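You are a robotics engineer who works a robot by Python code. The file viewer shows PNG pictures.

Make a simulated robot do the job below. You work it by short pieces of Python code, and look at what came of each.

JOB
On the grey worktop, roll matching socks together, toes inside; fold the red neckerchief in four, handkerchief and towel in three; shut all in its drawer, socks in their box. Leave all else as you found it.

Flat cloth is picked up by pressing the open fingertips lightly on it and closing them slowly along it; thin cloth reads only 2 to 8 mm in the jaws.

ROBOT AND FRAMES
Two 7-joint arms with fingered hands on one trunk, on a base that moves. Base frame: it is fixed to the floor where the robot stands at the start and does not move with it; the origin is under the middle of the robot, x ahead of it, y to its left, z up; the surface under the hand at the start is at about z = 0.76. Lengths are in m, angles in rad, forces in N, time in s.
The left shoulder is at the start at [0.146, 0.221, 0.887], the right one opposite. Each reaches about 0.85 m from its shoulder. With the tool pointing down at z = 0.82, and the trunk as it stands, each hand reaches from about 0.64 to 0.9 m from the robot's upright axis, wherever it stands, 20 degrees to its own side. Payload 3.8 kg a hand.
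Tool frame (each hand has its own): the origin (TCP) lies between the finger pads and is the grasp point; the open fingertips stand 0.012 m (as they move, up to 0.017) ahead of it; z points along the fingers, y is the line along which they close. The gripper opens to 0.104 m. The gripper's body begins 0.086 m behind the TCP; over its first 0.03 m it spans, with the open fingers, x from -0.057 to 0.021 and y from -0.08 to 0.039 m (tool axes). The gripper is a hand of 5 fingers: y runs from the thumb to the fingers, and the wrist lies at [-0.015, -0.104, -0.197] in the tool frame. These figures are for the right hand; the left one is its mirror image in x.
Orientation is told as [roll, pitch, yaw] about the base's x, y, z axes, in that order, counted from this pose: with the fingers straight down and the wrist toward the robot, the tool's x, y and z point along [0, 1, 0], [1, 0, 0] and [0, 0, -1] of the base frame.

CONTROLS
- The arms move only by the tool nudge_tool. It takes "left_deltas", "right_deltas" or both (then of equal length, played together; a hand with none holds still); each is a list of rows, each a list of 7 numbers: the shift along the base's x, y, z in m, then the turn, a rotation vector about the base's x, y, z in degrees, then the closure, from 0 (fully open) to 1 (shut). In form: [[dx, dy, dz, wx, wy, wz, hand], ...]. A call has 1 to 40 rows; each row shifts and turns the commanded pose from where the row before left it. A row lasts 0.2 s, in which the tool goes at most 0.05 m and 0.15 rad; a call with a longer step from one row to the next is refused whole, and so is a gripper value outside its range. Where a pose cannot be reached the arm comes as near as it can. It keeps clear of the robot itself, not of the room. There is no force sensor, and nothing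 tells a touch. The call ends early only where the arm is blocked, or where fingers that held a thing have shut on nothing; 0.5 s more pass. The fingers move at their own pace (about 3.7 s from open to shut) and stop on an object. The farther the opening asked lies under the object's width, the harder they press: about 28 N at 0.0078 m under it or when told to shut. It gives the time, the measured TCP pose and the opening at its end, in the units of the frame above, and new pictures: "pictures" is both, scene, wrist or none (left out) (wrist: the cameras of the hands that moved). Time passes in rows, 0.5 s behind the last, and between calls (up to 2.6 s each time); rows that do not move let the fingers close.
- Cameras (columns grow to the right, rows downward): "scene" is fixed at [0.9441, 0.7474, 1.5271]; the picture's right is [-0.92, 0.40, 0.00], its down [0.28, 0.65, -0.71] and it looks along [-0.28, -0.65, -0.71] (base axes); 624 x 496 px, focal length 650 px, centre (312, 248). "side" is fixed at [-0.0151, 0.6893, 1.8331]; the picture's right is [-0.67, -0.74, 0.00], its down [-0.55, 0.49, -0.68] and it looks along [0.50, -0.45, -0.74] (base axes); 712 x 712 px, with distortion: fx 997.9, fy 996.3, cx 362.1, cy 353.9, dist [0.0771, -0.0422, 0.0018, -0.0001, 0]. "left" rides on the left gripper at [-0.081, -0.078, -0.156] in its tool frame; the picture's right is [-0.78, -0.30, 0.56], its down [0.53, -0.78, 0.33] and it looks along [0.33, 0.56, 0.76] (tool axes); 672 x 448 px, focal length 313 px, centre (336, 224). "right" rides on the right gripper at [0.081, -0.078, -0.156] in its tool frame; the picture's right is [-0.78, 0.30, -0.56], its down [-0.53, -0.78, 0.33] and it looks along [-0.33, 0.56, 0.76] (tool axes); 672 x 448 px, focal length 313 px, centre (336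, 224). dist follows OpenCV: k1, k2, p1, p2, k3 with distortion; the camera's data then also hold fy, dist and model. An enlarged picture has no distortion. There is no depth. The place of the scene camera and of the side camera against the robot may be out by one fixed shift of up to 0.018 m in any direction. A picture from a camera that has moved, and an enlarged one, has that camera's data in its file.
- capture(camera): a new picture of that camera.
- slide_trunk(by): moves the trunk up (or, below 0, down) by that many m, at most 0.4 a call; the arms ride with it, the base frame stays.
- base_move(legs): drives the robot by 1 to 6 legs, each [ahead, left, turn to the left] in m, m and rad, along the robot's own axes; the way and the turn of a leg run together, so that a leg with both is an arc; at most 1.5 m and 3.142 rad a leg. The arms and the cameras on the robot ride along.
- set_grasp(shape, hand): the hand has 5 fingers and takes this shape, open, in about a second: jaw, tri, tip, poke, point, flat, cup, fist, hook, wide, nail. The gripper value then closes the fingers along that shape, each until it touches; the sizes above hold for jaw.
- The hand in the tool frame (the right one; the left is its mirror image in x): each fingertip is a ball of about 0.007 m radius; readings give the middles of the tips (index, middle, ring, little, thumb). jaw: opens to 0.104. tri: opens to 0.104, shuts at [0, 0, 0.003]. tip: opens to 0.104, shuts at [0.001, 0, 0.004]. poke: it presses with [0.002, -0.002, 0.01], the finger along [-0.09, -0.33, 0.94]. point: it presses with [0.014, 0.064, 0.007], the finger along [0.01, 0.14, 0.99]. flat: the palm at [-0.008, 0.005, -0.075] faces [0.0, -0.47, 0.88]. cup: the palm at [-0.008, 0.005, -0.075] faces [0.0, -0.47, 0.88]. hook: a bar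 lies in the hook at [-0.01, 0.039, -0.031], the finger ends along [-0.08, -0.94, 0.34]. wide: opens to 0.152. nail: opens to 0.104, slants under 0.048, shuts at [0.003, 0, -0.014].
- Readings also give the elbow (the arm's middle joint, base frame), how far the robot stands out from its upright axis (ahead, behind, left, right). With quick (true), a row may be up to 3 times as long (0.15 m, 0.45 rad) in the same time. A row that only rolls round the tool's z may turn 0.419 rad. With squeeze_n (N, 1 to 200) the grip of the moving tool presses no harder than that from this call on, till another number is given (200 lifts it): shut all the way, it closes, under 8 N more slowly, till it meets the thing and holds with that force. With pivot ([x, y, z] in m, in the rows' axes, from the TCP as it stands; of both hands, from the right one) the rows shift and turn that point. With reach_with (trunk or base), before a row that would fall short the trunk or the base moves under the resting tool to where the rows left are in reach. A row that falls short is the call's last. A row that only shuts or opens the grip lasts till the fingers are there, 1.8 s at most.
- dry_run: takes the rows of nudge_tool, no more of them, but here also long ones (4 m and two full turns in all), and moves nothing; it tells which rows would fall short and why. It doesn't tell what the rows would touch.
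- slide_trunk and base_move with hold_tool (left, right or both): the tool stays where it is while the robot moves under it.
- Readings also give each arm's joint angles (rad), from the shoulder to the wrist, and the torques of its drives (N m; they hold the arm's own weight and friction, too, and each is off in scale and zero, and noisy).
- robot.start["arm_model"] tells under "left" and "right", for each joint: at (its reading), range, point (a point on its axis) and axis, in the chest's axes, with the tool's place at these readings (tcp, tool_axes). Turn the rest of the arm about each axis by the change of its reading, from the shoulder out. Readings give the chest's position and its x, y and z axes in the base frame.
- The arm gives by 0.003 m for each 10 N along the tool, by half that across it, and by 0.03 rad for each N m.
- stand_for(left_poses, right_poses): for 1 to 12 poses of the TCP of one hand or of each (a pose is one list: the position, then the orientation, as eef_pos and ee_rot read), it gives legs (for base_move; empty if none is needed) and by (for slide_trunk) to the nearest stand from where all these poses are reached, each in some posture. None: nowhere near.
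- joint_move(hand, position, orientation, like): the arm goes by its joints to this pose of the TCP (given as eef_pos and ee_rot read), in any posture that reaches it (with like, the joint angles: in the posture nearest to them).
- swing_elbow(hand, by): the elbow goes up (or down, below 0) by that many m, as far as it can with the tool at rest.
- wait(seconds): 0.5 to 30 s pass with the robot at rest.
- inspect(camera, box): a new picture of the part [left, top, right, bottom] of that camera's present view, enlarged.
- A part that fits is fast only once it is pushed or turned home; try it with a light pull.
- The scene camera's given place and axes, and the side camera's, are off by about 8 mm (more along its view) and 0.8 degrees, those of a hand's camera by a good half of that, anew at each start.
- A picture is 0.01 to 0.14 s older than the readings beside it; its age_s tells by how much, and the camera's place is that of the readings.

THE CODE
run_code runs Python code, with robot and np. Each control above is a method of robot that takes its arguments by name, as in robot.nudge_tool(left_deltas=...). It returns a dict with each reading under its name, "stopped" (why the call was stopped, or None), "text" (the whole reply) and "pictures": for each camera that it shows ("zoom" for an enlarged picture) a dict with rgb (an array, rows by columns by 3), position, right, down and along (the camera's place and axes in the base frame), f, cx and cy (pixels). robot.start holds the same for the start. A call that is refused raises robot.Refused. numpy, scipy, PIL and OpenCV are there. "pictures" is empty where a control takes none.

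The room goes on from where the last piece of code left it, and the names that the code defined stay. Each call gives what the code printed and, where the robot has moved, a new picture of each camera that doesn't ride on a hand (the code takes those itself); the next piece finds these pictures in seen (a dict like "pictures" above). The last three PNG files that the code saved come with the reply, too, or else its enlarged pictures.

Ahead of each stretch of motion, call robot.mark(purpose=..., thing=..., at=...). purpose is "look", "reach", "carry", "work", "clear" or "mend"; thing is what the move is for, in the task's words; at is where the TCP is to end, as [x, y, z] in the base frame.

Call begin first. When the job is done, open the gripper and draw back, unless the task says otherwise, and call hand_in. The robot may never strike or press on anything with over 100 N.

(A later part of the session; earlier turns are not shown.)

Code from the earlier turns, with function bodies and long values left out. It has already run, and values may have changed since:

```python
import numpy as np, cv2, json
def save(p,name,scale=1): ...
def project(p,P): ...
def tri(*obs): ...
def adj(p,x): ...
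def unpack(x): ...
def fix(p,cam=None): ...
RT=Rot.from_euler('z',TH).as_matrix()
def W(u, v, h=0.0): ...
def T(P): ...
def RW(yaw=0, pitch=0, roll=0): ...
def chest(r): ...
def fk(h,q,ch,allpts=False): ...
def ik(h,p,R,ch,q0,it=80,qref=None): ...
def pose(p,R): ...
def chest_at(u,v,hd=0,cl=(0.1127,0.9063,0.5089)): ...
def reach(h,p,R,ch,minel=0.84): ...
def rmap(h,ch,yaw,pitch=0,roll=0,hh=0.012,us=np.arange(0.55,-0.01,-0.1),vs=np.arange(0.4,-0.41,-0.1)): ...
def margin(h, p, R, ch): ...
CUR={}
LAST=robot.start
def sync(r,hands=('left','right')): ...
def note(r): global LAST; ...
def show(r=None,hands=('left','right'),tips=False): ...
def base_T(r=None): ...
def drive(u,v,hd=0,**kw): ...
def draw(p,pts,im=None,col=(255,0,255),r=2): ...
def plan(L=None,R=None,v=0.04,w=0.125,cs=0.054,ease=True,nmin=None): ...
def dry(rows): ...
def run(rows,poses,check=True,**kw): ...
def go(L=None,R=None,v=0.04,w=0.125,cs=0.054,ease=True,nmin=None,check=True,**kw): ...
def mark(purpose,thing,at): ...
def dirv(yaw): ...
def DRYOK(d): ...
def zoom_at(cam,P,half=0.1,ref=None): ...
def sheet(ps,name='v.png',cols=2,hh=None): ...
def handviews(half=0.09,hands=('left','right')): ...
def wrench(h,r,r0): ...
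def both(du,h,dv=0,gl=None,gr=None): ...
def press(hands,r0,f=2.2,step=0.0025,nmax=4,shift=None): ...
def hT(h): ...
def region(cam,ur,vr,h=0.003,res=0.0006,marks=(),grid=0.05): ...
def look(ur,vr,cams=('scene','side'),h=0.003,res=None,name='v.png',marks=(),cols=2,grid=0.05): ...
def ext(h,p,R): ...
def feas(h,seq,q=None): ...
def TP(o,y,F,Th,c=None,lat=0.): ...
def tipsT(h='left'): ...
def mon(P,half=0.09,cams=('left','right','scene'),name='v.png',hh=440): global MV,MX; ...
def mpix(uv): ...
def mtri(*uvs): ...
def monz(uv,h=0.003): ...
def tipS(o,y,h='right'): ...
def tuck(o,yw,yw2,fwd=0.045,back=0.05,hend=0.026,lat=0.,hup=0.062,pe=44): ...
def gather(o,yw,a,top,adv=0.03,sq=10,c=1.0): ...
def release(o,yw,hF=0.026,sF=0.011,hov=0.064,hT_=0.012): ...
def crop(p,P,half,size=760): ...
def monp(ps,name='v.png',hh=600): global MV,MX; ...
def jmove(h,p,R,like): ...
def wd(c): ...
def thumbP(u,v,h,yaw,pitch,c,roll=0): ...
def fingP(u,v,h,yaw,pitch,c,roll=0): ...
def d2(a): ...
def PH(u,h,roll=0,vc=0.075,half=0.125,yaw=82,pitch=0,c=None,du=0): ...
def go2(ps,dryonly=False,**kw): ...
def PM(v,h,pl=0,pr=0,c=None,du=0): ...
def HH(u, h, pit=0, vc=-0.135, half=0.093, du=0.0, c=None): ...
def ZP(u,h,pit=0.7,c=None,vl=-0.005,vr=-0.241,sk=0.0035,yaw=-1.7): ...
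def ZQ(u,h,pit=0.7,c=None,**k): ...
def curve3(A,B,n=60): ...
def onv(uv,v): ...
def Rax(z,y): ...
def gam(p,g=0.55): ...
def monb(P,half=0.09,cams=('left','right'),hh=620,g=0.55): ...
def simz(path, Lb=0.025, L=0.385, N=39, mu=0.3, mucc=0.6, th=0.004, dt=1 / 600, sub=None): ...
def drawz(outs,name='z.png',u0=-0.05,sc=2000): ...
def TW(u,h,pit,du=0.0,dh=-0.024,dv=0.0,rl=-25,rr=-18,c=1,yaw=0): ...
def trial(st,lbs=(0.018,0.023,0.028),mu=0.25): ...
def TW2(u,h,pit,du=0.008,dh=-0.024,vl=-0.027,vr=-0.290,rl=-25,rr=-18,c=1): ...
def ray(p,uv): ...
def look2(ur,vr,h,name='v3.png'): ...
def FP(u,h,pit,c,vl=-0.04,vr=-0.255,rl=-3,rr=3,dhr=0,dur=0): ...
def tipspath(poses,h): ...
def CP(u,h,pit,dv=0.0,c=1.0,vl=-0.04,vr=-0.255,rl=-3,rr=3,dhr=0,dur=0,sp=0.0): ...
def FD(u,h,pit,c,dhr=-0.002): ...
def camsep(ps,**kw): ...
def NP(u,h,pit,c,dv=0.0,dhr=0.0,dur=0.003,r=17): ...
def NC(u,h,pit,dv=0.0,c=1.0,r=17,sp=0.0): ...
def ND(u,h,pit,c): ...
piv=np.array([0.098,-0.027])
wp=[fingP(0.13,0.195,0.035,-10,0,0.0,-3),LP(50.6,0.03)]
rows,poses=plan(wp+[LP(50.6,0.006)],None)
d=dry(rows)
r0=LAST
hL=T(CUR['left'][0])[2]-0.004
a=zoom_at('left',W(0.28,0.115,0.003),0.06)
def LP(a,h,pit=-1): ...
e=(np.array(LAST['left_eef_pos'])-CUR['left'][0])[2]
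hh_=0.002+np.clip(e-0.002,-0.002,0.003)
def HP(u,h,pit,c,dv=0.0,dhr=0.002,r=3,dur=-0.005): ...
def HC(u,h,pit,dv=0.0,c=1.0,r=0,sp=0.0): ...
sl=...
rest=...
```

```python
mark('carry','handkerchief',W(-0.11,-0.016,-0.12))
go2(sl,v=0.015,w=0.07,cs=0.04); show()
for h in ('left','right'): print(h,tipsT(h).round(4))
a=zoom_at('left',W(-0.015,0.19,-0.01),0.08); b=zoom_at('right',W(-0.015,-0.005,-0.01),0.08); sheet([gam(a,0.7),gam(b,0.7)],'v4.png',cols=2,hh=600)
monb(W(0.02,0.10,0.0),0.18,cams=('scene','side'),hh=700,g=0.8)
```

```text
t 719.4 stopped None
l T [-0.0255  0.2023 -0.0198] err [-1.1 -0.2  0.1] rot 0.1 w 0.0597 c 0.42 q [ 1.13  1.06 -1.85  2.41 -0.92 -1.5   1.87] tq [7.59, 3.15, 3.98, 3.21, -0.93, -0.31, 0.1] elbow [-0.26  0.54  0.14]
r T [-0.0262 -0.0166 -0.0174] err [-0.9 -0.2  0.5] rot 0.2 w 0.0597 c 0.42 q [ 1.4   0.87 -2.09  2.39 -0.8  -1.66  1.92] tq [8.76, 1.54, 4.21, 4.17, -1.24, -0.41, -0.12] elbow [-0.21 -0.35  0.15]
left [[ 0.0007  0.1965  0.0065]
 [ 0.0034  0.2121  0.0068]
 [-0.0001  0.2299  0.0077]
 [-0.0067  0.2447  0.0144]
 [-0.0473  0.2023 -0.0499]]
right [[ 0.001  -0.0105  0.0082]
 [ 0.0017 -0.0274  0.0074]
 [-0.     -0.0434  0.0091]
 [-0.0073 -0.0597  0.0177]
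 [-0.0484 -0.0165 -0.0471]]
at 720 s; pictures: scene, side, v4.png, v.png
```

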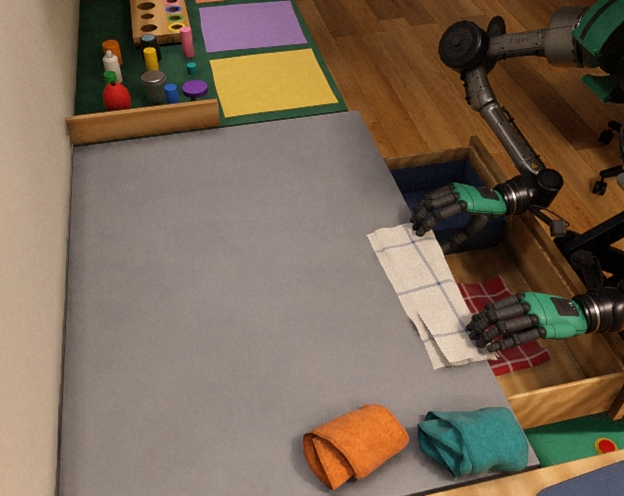

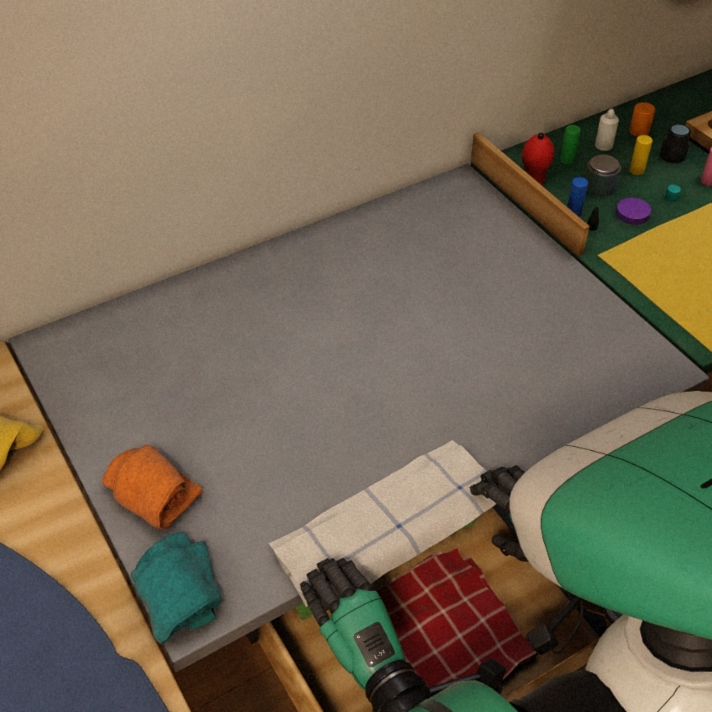

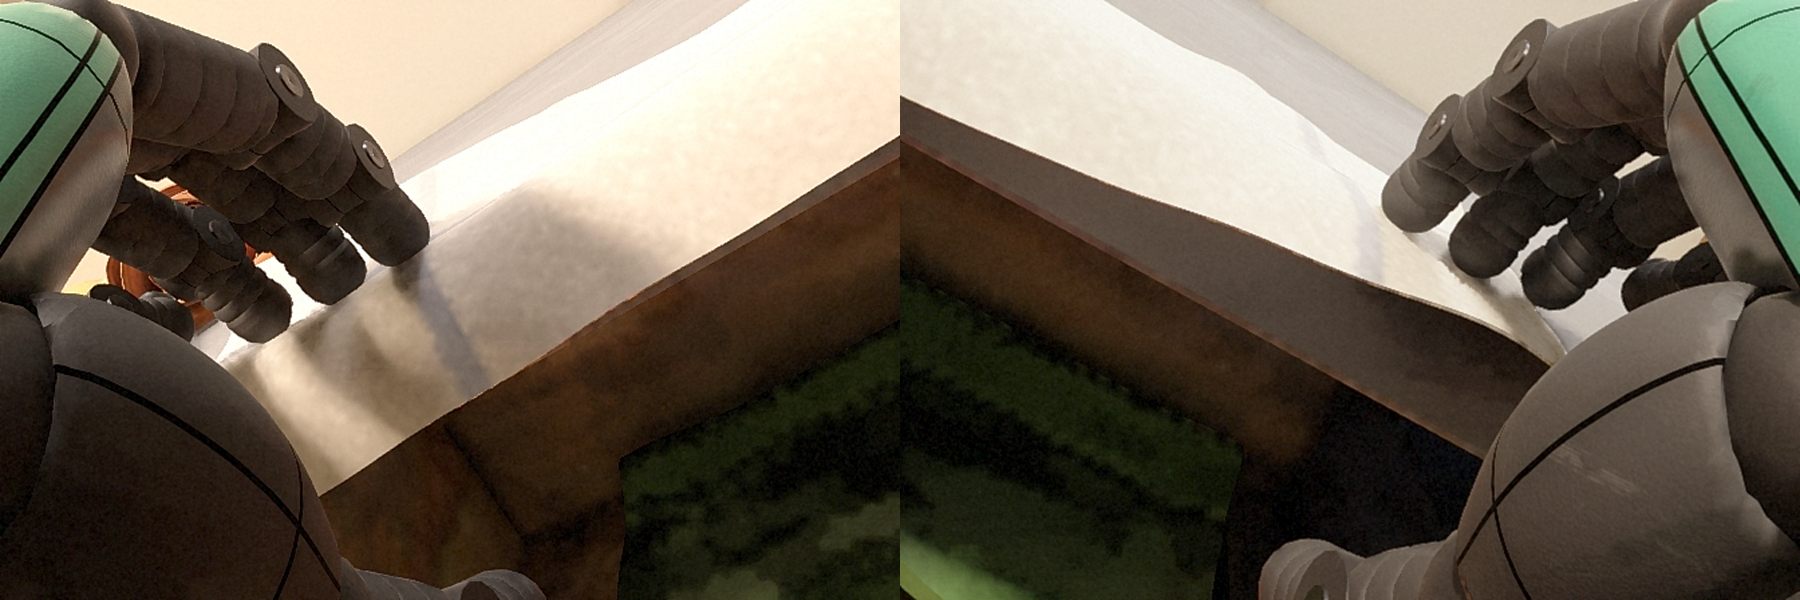

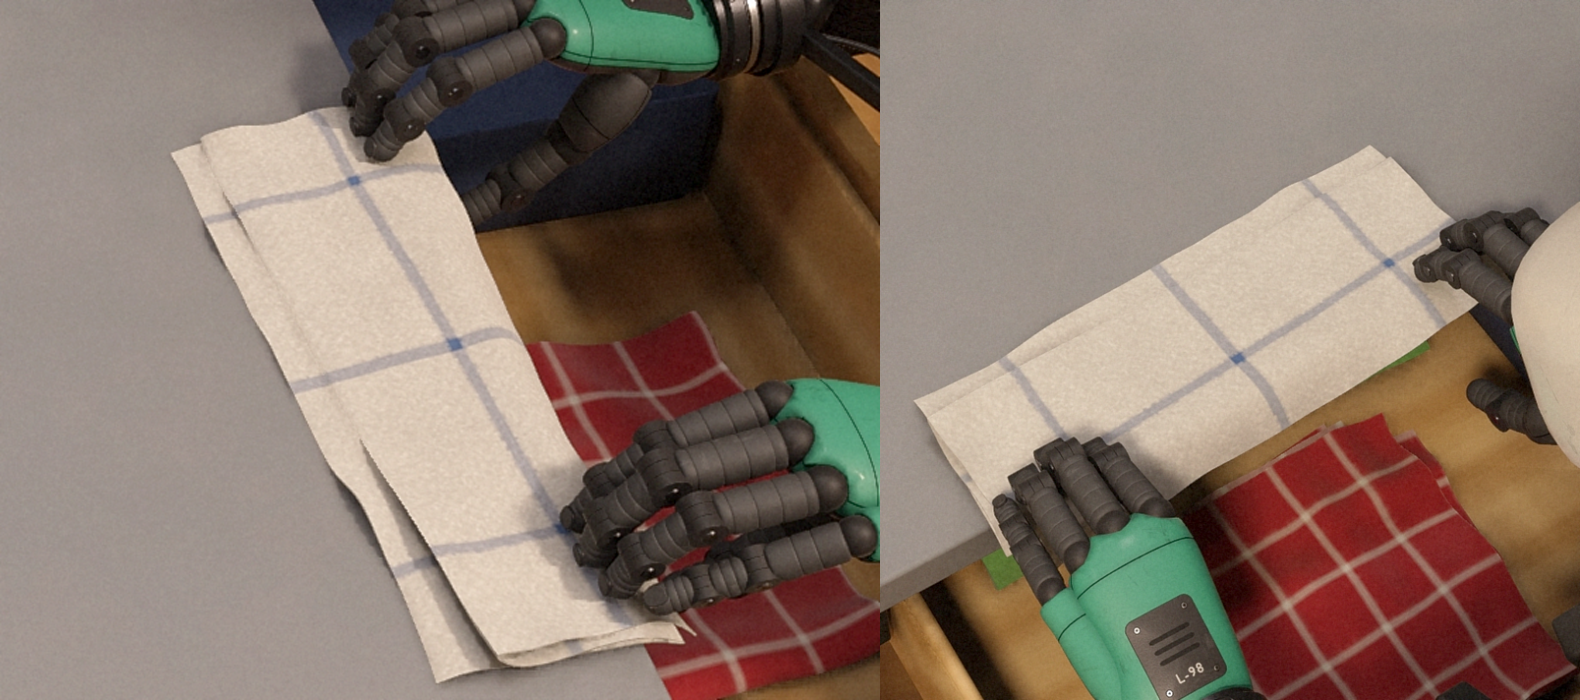

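```python
mark('mend','handkerchief',W(-0.026,-0.016,-0.02))
def RPs(u,h,pit=49,c=0.42): return fingP(u,-0.014,h,0,pit,c,4)
go(R=[RPs(0.004,0.016),RPs(0.022,0.016)],v=0.012); r0=LAST
go(R=[RPs(0.023,0.005)],v=0.01); print(wrench('right',LAST,r0).round(1),tipsT('right')[:2].round(4))
if wrench('right',LAST,r0)[2]<2.5: press(('right',),r0,f=2.5,step=0.0015,nmax=3)
p=CUR['right'][0]+RT@np.array([-0.0205,0,0])
go(R=[(p,)],v=0.01); show(hands=('right',)); print(tipsT('right').round(4))
a=zoom_at('left',W(-0.015,0.19,-0.01),0.08); b=zoom_at('right',W(-0.015,-0.005,-0.01),0.08); sheet([gam(a,0.9),gam(b,0.9)],'v4.png',cols=2,hh=600)
monb(W(0.02,0.10,0.0),0.18,cams=('scene','side'),hh=700,g=0.8)
```

```text
[0.1 0.2 2.7] [[ 0.022  -0.0084  0.0063]
 [ 0.0234 -0.0265  0.0055]]
t 722.9 stopped None
r T [-0.0252 -0.0146 -0.0193] err [-0.3 -0.3  1.1] rot 0.3 w 0.0616 c 0.42 q [ 1.39  0.86 -2.09  2.38 -0.8  -1.67  1.92] tq [7.77, 1.54, 2.92, 3.76, -0.64, -0.2, -0.15] elbow [-0.2  -0.35  0.15]
[[ 0.0025 -0.0088  0.0071]
 [ 0.0041 -0.0247  0.0055]
 [ 0.0008 -0.0418  0.0082]
 [-0.0058 -0.0581  0.0168]
 [-0.0485 -0.0144 -0.0504]]
at 723 s; pictures: scene, side, v4.png, v.png
```

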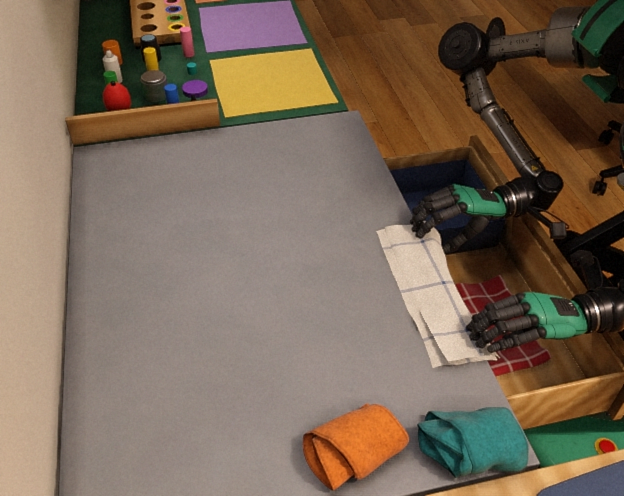

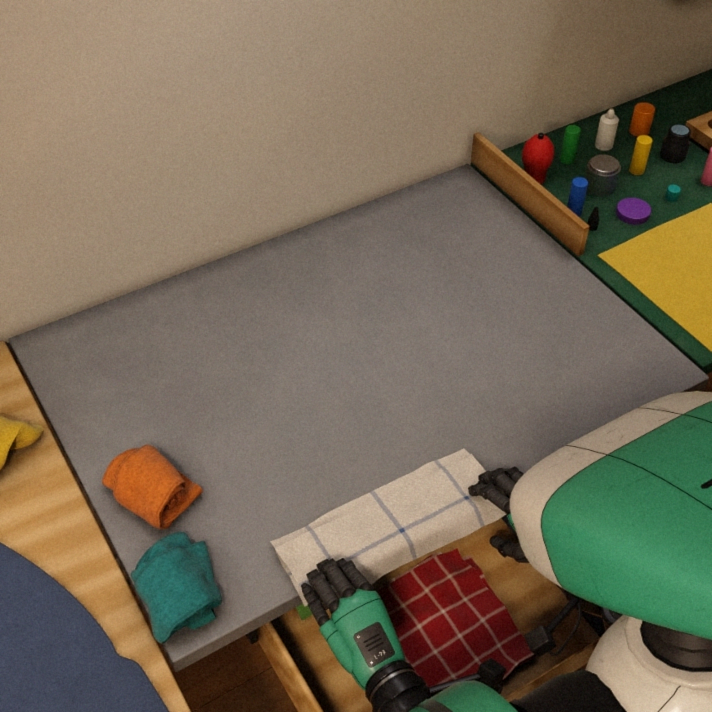

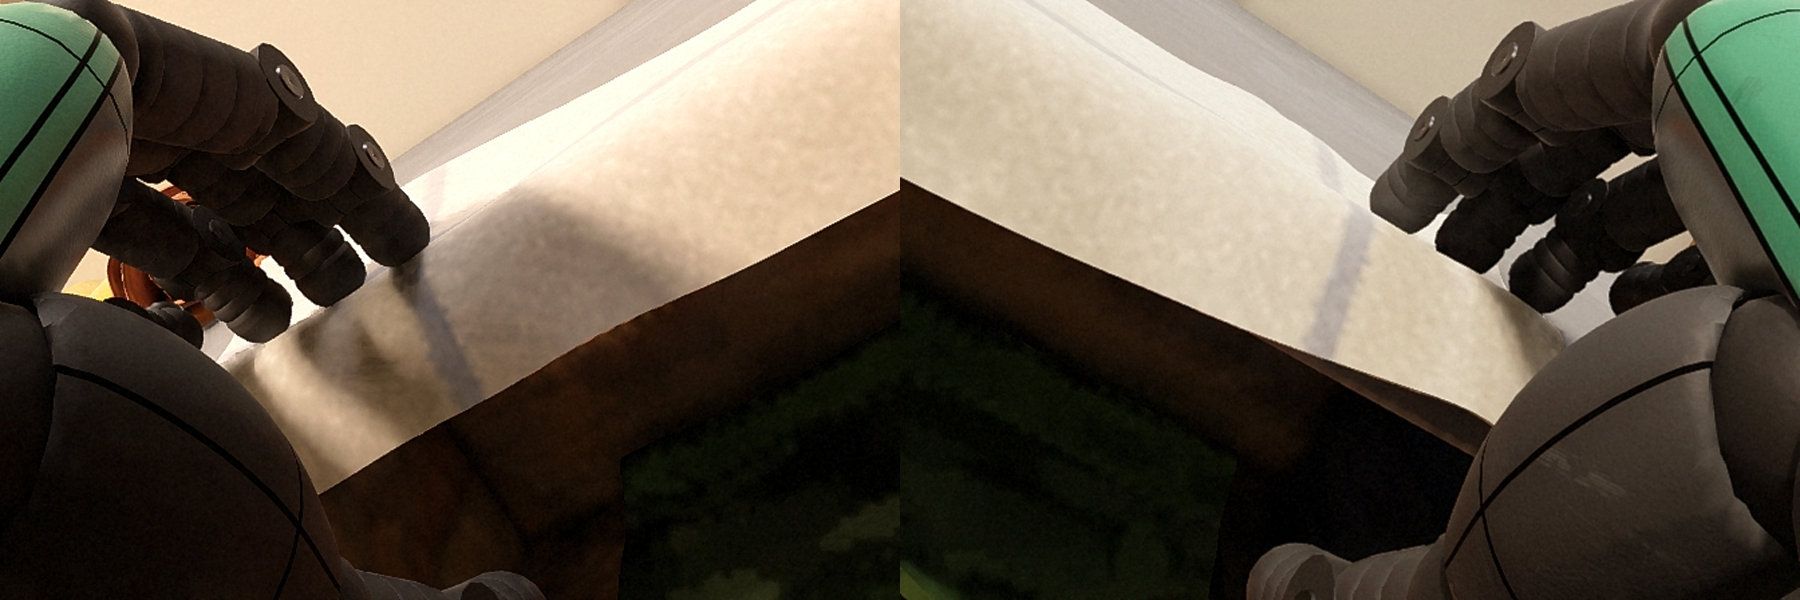

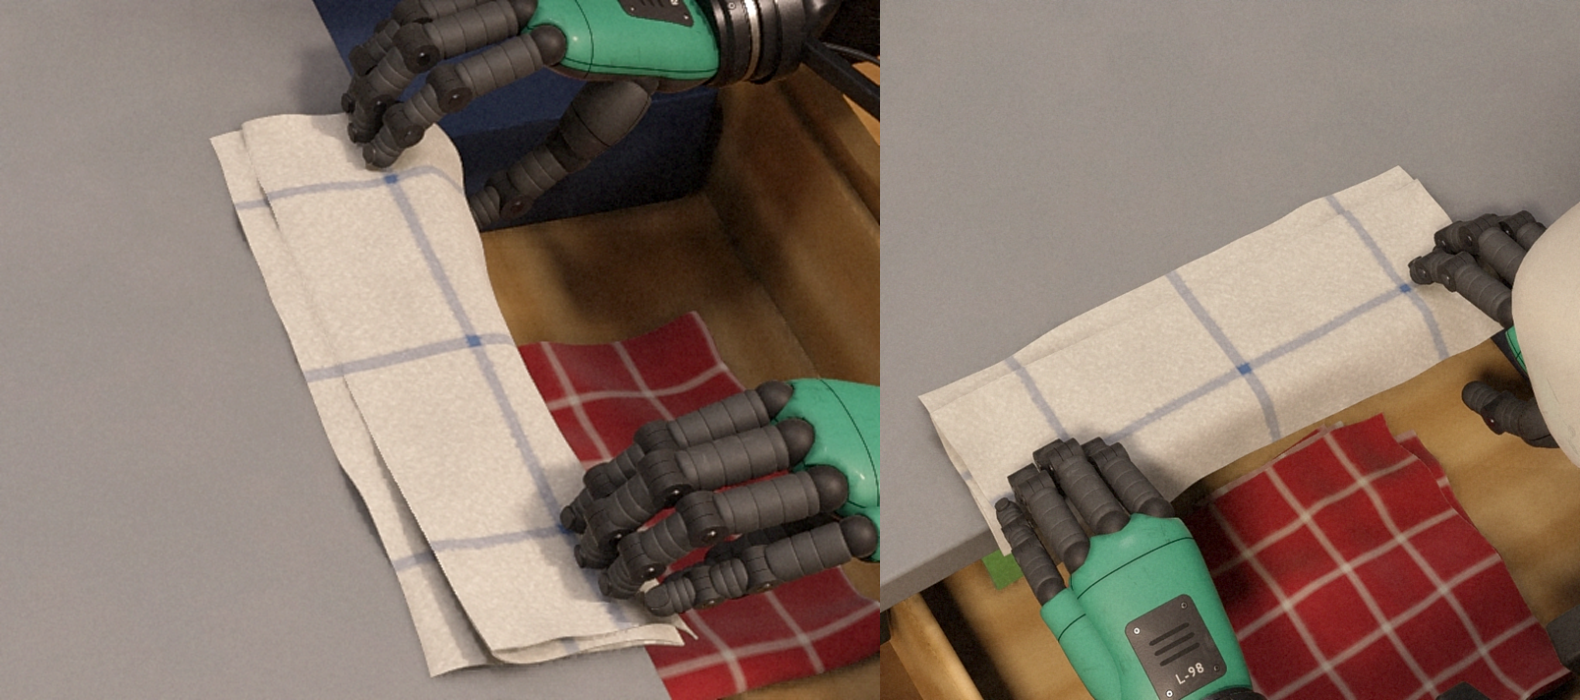

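```python
print('right hem',mtri((464,193),(1443,357)))
La,Rb=a,b
def hem(p,uv,v):
    o,d=ray(p,uv); o2=T(o); d2_=T(o+d)-o2; return (o2+d2_*(v-o2[1])/d2_[1]).round(4)
k=448/600
print('left hem at line',[hem(La,(470*k,398*k),v) for v in (0.19,0.195)])
print('right hem at line',[hem(Rb,((1320-900)*k,355*k),v) for v in (-0.004,0.0)])
for uv in [(1275,436)]:
    print('mid',tri(mpix(uv),mpix((514,342)))[0]@np.eye(3), T(tri(mpix(uv),mpix((514,342)))[0]))
```

```text
right hem (array([-0.0308,  0.0015, -0.0148]), [0.0003, 0.0003])
left hem at line [array([-0.0359,  0.19  , -0.0211]), array([-0.0222,  0.195 , -0.0247])]
right hem at line [array([-0.019 , -0.004 , -0.0201]), array([-0.0309,  0.    , -0.0167])]
mid [0.4504 0.1827 0.7424] [-0.0201  0.0955 -0.0166]
at 723 s; pictures: none, as the robot has not moved
```

```python
def HQ(u,h,pl,pr,c): return (fingP(u,0.2025,h,0,pl,c,-3),fingP(u,-0.014,h,0,pr,c,4))
ps=[HQ(0.003,0.005,56.5,55,0.55),HQ(0.002,0.0055,56.5,54,0.76),HQ(0.0,0.0065,48,47,0.87),HQ(-0.004,0.009,41,41,1.0)]
rows,poses,ok=camsep(ps,v=0.015,w=0.07,cs=0.045); print(tipspath(poses,'left'))
if ok:
    go2(ps,v=0.015,w=0.07,cs=0.045,squeeze_n=14)
    r=robot.wait(seconds=0.5); note(r); show()
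    for h in ('left','right'): print(h,tipsT(h).round(4))
    a=zoom_at('left',W(-0.015,0.19,0.005),0.05); b=zoom_at('right',W(-0.015,-0.005,0.005),0.05); sheet([gam(a,0.8),gam(b,0.8)],'v4.png',cols=2,hh=600)
    monb(W(0.02,0.10,0.0),0.18,cams=('scene','side'),hh=700,g=0.8)
```

```text
14 True  cam sep 0.074
[[ 0.003   0.0055 -0.0472 -0.0507]
 [ 0.0032  0.0053 -0.0442 -0.0502]
 [ 0.0034  0.0051 -0.0386 -0.0488]
 [ 0.0033  0.005  -0.0337 -0.0469]
 [ 0.0032  0.0045 -0.0303 -0.0442]
 [ 0.0034  0.0042 -0.0275 -0.0406]
 [ 0.0034  0.0044 -0.0249 -0.0366]
 [ 0.003   0.0049 -0.0227 -0.0323]
 [ 0.0021  0.0054 -0.021  -0.0278]
 [ 0.0015  0.0056 -0.0207 -0.0227]
 [ 0.0006  0.0062 -0.0202 -0.0171]
 [-0.0005  0.0068 -0.0194 -0.012 ]
 [-0.0018  0.0076 -0.0182 -0.0071]
 [-0.0033  0.0085 -0.0168 -0.0024]
 [-0.004   0.009  -0.016  -0.0001]]
t 727.1 stopped None
l T [-0.0121  0.2016  0.0077] err [-0.4 -1.   0.3] rot 1.2 w 0.0 c 1.00 q [ 1.22  1.1  -1.75  2.51 -0.63 -1.44  1.77] tq [7.08, 2.84, 2.7, 1.46, -0.15, -0.24, 0.06] elbow [-0.26  0.54  0.16]
r T [-0.0129 -0.0139  0.0085] err [-0.9  0.5  1.1] rot 0.4 w 0.0015 c 1.00 q [ 1.45  0.92 -1.94  2.48 -0.52 -1.58  1.82] tq [8.78, 1.84, 4.12, 3.49, -0.77, -0.23, -0.11] elbow [-0.21 -0.36  0.17]
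left [[-0.0063  0.1958  0.0075]
 [-0.005   0.2121  0.0067]
 [-0.0096  0.2296  0.006 ]
 [-0.0167  0.2438  0.016 ]
 [-0.018   0.2012 -0.0029]]
right [[-0.0036 -0.0072  0.0104]
 [-0.0035 -0.0243  0.0097]
 [-0.01   -0.0416  0.0093]
 [-0.0169 -0.0579  0.0175]
 [-0.0167 -0.0137  0.0025]]
at 727 s; pictures: scene, side, v4.png, v.png
```

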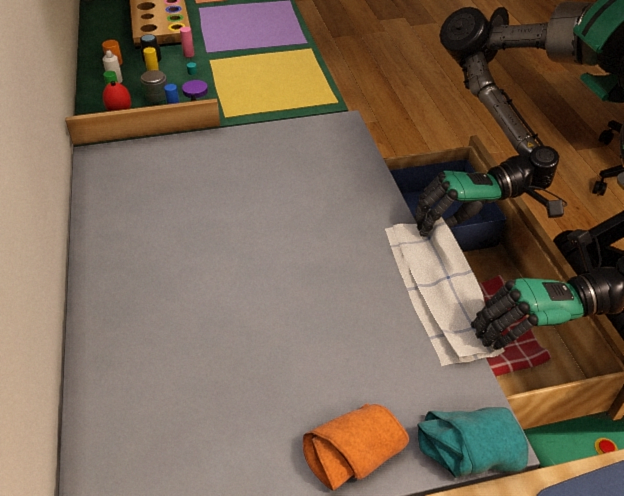

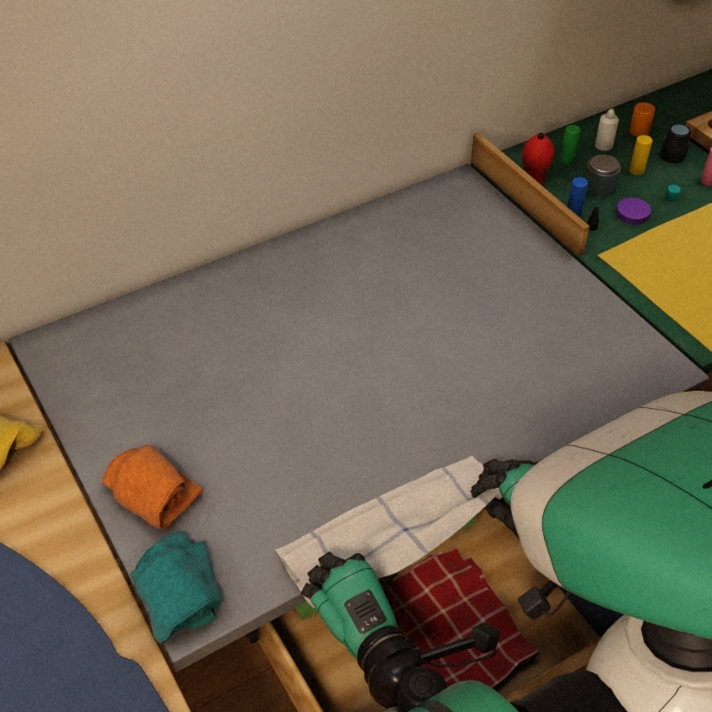

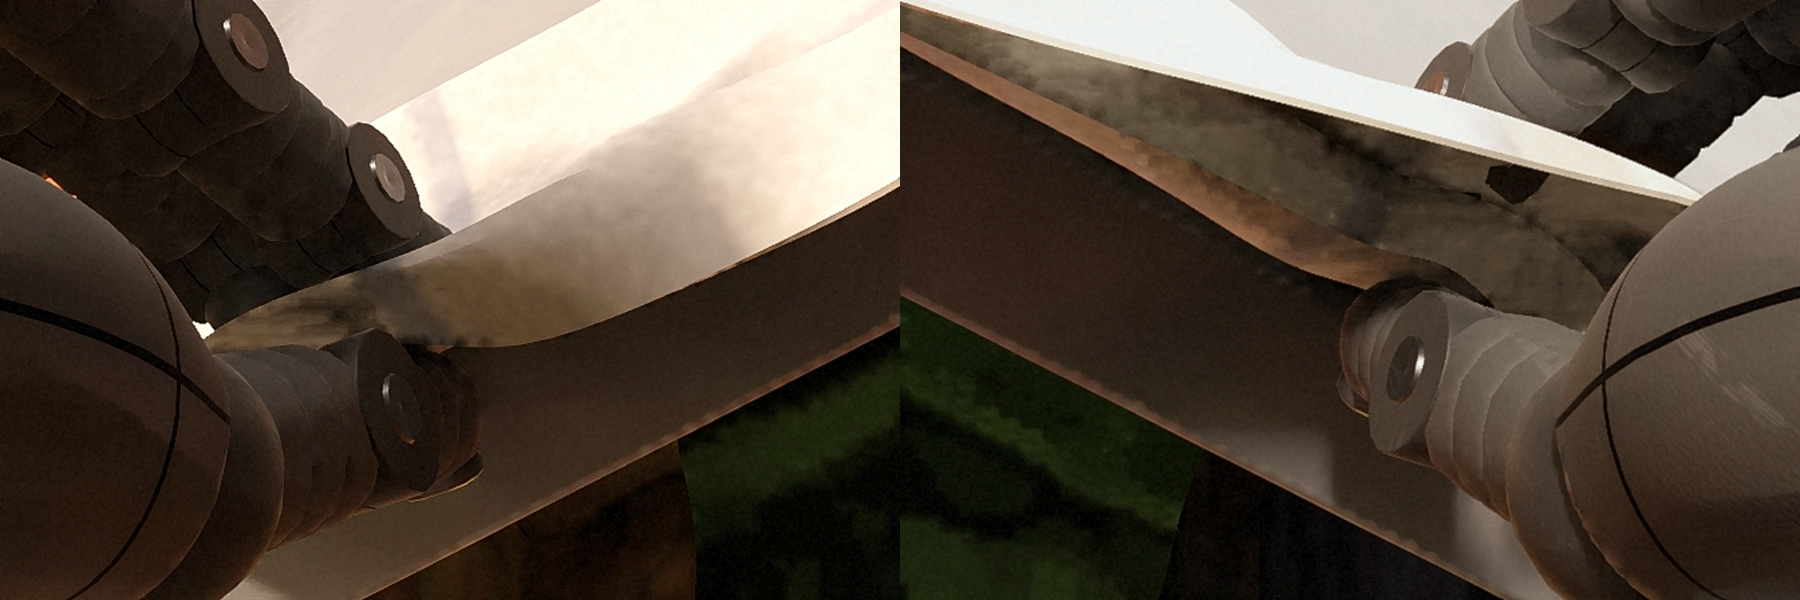

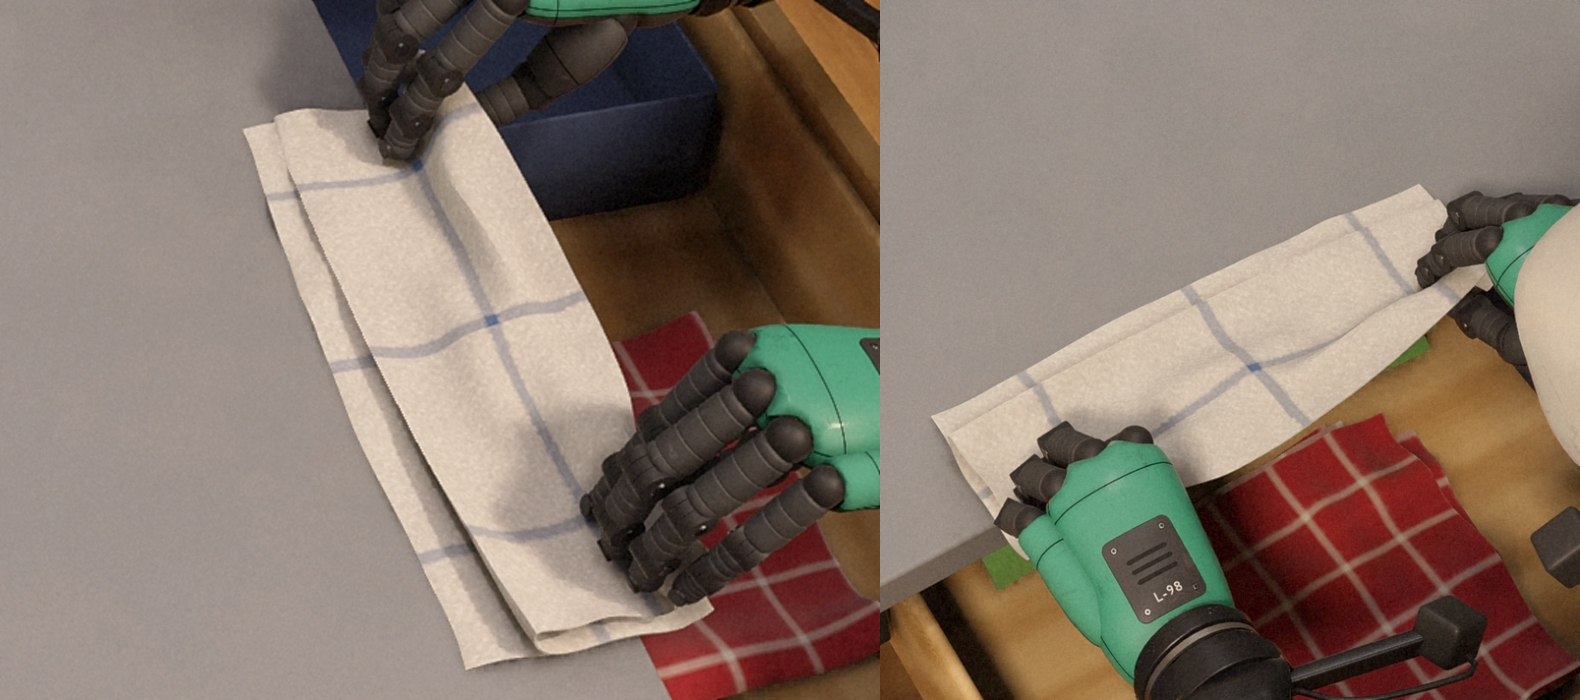

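```python
print(CUR)
print(base_T(LAST))
ps=[robot.capture(camera=c)['pictures'][c] for c in ['scene','side','left','right']]
sheet([gam(p,0.8) for p in ps],'s.png',2,600)
```

```text
{'left': [array([0.4775, 0.2868, 0.7664]), array([[ 0.2115,  0.7427,  0.6354],
       [ 0.9766, -0.1343, -0.1681],
       [-0.0395,  0.6561, -0.7537]]), 1.0], 'right': [array([0.4389, 0.0733, 0.7664]), array([[ 0.1325,  0.7427,  0.6564],
       [ 0.9898, -0.1343, -0.0478],
       [ 0.0526,  0.6561, -0.7529]]), 1.0]}
(array([-0.4796,  0.0785]), np.float64(0.05135124667134715))
at 727 s; pictures: s.png
```

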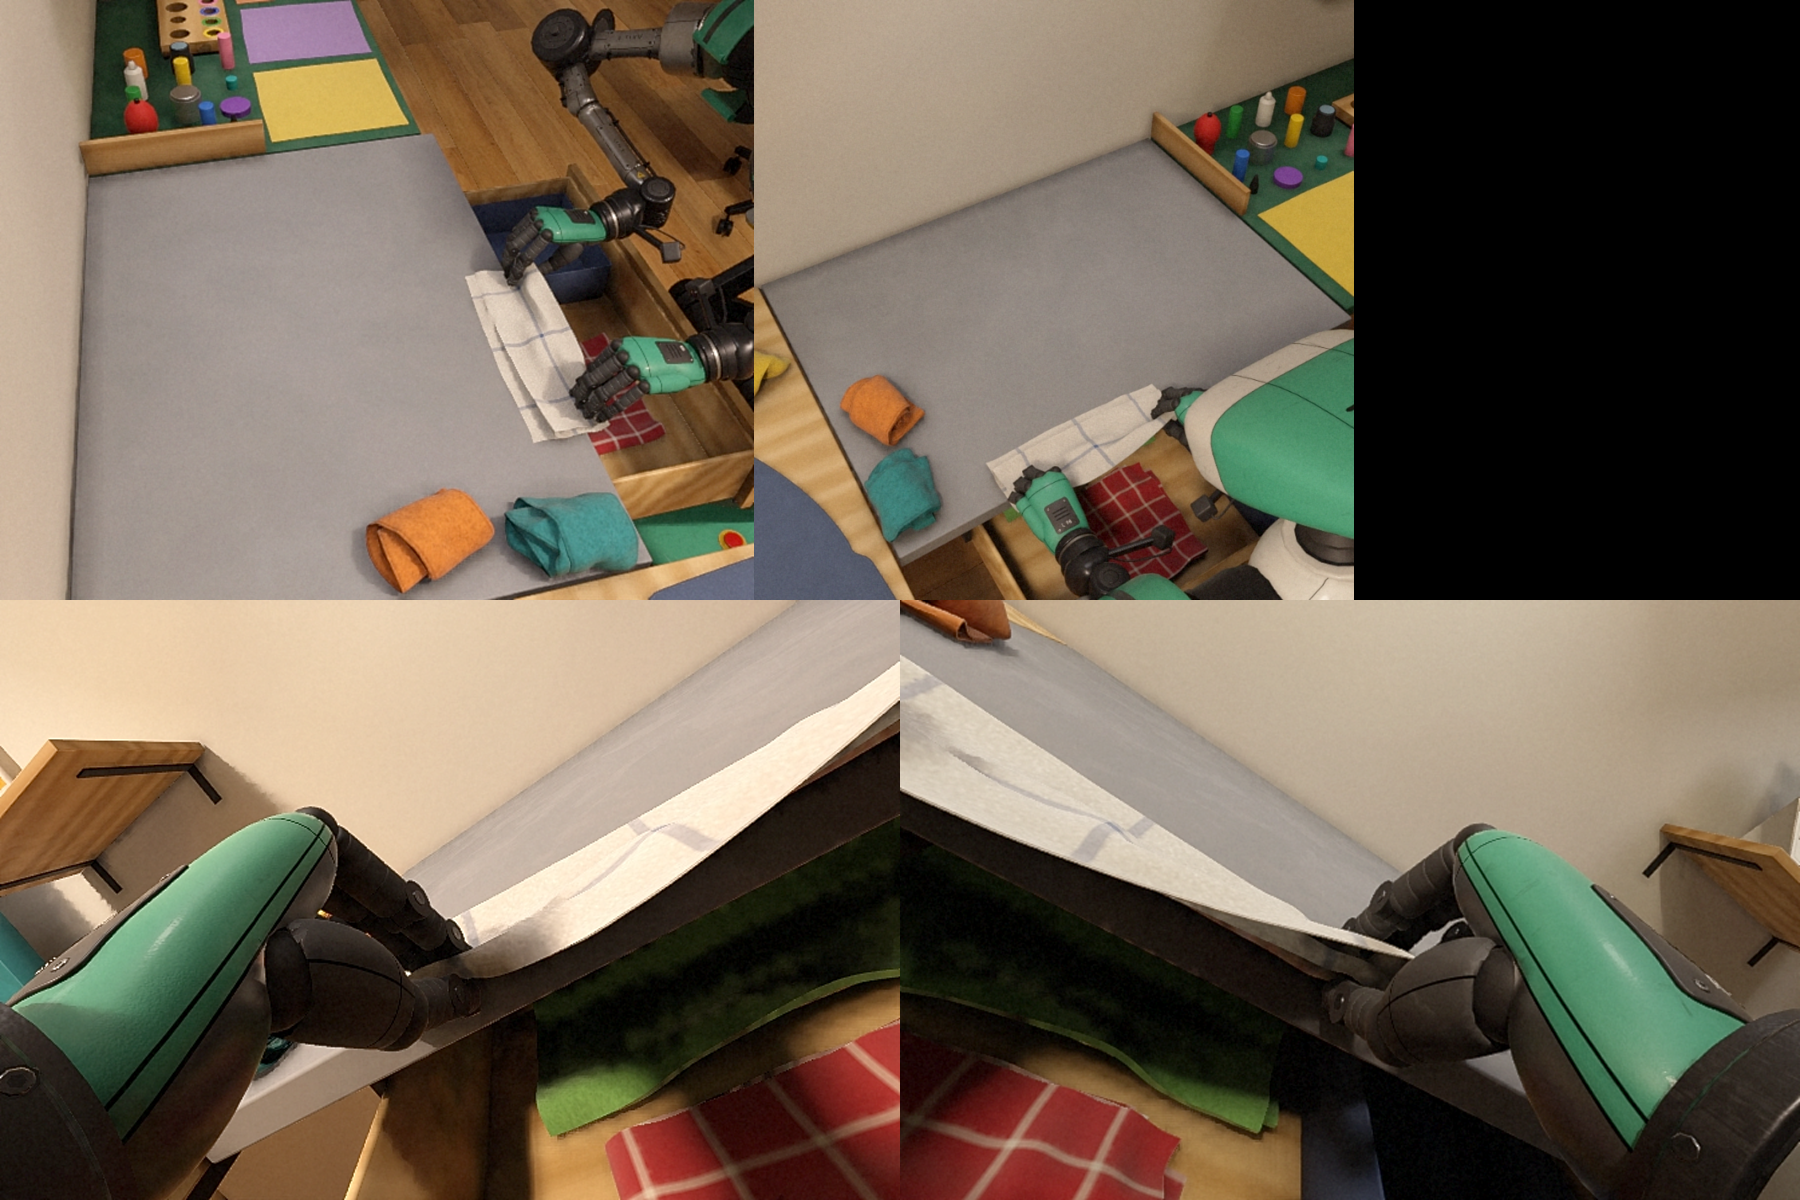

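```python
mark('carry','handkerchief',W(-0.112,0.2,0.008))
r=robot.base_move(legs=[[-0.10,0,0]])
note(r); sync(r)
print(r['stopped'], base_T(LAST), CUR['left'][2], CUR['right'][2])
CUR['left'][2]=1.0; CUR['right'][2]=1.0
show(r)
ps=[robot.capture(camera=c)['pictures'][c] for c in ['scene','side','left','right']]
sheet([gam(p,0.8) for p in ps],'s.png',2,600)
```

```text
None (array([-0.5787,  0.0775]), np.float64(0.10864702618442952)) 1.0 1.0
t 729.1 stopped None
l T [-0.1114  0.2019  0.0047] err [0. 0. 0.] rot 0.0 w 0.0 c 1.00 q [ 1.22  1.1  -1.76  2.51 -0.63 -1.44  1.77] tq [8.94, 2.45, 5.14, 2.16, -0.85, -0.44, 0.05] elbow [-0.36  0.54  0.16]
r T [-0.112  -0.0142  0.0071] err [0. 0. 0.] rot 0.0 w 0.0008 c 1.00 q [ 1.45  0.92 -1.94  2.48 -0.52 -1.58  1.83] tq [9.83, 2.13, 4.86, 3.74, -1.19, -0.41, -0.14] elbow [-0.31 -0.36  0.17]
at 729 s; pictures: scene, side, s.png
```

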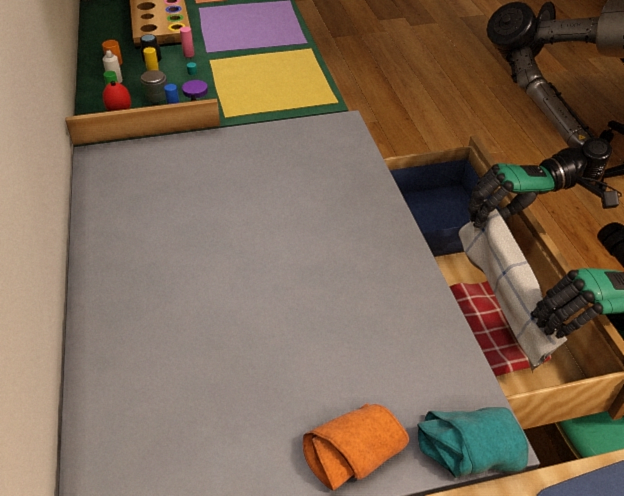

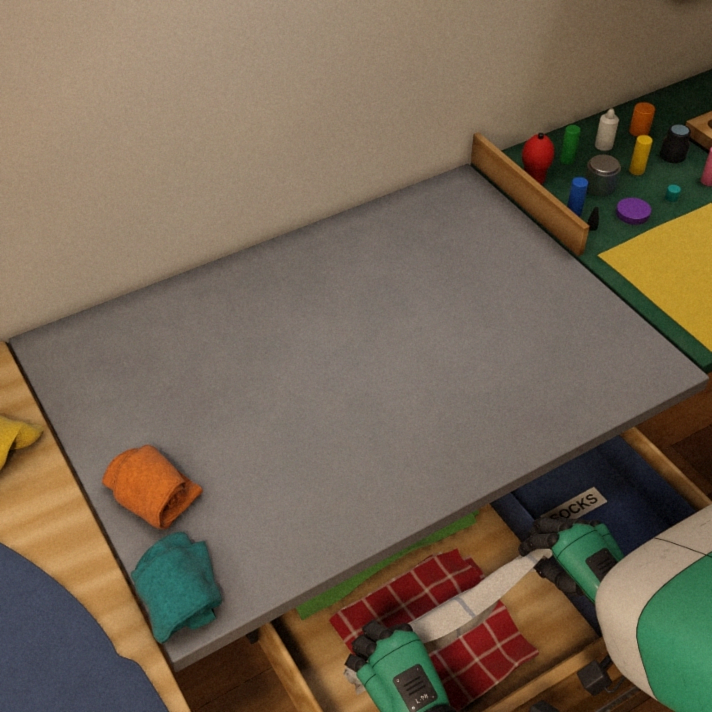

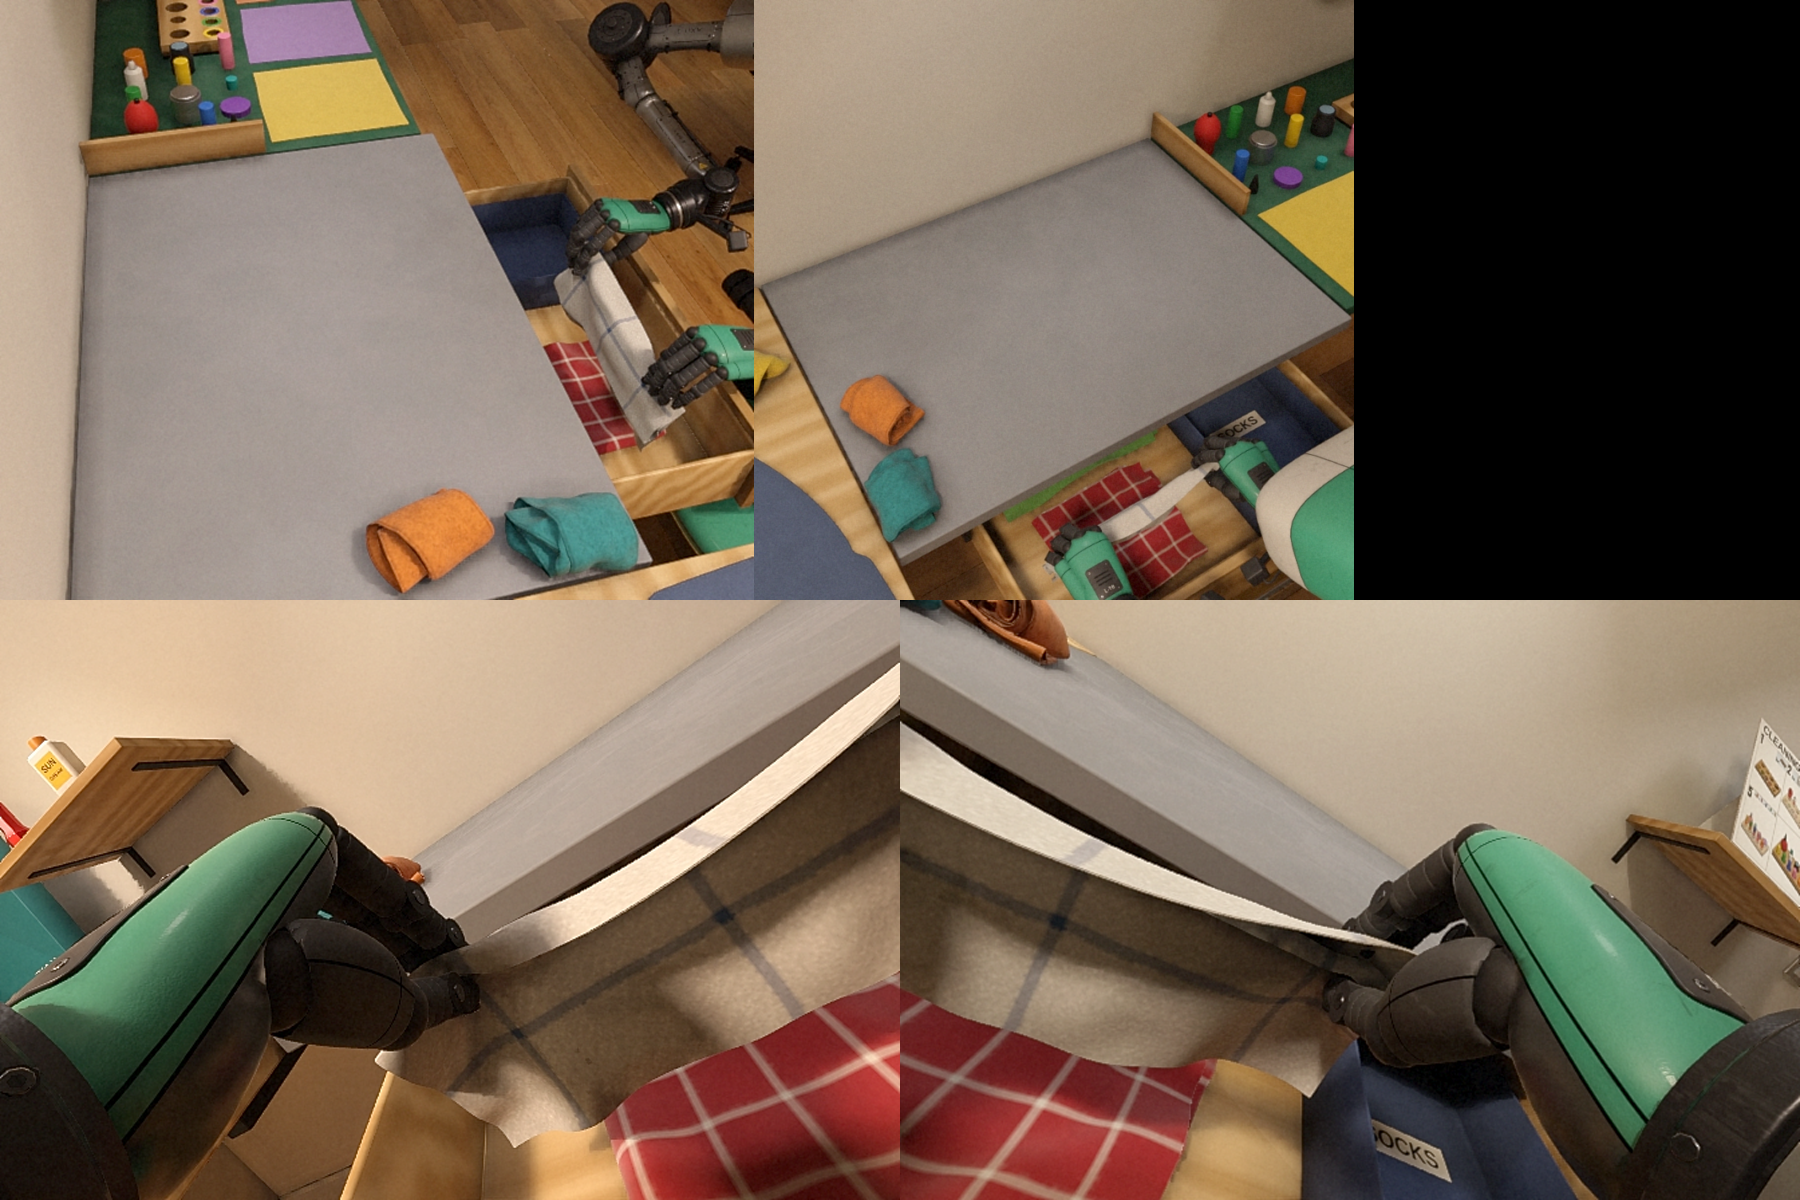

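```python
ps=[robot.inspect(camera='scene',box=[440,190,600,390])['pictures']['zoom'],
    robot.inspect(camera='side',box=[320,500,600,712])['pictures']['zoom'],
    robot.inspect(camera='left',box=[250,150,672,448])['pictures']['zoom'],
    robot.inspect(camera='right',box=[0,120,422,418])['pictures']['zoom']]
sheet([gam(p,0.7) for p in ps],'s.png',2,640)
import inspect as _i
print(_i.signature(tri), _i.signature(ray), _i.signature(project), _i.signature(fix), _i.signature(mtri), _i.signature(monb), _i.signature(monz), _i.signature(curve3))
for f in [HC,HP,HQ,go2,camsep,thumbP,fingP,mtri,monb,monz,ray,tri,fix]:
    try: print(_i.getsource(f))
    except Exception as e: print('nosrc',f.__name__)
```

```text
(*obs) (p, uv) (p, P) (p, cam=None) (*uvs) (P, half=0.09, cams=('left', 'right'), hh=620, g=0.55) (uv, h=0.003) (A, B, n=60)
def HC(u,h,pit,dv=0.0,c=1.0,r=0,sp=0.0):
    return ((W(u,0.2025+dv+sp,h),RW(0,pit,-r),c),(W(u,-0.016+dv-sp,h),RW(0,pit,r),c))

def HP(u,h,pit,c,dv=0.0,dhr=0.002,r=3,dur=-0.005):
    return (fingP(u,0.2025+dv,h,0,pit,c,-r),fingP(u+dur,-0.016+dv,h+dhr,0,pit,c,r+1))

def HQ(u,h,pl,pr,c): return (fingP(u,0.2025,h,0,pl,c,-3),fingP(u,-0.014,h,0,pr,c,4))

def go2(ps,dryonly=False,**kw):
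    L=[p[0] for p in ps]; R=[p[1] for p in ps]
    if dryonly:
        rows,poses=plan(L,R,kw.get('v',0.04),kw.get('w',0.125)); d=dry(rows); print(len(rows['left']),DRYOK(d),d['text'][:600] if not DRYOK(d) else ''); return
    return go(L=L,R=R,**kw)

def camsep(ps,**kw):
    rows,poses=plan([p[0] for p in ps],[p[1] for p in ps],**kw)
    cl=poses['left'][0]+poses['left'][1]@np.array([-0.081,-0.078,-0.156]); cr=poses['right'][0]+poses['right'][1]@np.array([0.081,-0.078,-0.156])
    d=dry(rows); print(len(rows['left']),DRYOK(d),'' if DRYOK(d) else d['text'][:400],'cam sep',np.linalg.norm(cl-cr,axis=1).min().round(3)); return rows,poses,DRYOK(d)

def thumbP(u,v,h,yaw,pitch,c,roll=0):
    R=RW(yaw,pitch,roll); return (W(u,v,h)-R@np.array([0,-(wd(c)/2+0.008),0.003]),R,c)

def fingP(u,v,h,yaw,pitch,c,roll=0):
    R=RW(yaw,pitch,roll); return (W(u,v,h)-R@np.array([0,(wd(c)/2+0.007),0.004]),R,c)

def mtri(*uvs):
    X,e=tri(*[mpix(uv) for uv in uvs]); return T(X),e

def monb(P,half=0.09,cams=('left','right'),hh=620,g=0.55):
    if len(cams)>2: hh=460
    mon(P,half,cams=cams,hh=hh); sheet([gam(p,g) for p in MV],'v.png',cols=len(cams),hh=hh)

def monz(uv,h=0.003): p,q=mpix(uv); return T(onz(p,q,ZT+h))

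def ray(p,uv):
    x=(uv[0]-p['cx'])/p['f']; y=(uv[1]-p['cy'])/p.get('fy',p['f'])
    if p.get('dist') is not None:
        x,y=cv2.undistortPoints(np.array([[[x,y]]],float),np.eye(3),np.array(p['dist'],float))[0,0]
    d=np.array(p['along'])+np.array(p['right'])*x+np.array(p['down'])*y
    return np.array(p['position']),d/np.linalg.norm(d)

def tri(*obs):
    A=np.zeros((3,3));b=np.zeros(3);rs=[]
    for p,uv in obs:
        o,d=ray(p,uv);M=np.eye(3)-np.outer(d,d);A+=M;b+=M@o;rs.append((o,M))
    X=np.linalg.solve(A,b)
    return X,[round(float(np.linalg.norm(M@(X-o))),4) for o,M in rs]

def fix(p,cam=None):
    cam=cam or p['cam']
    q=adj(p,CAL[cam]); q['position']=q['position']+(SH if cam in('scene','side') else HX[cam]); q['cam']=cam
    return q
at 729 s; pictures: s.png
```

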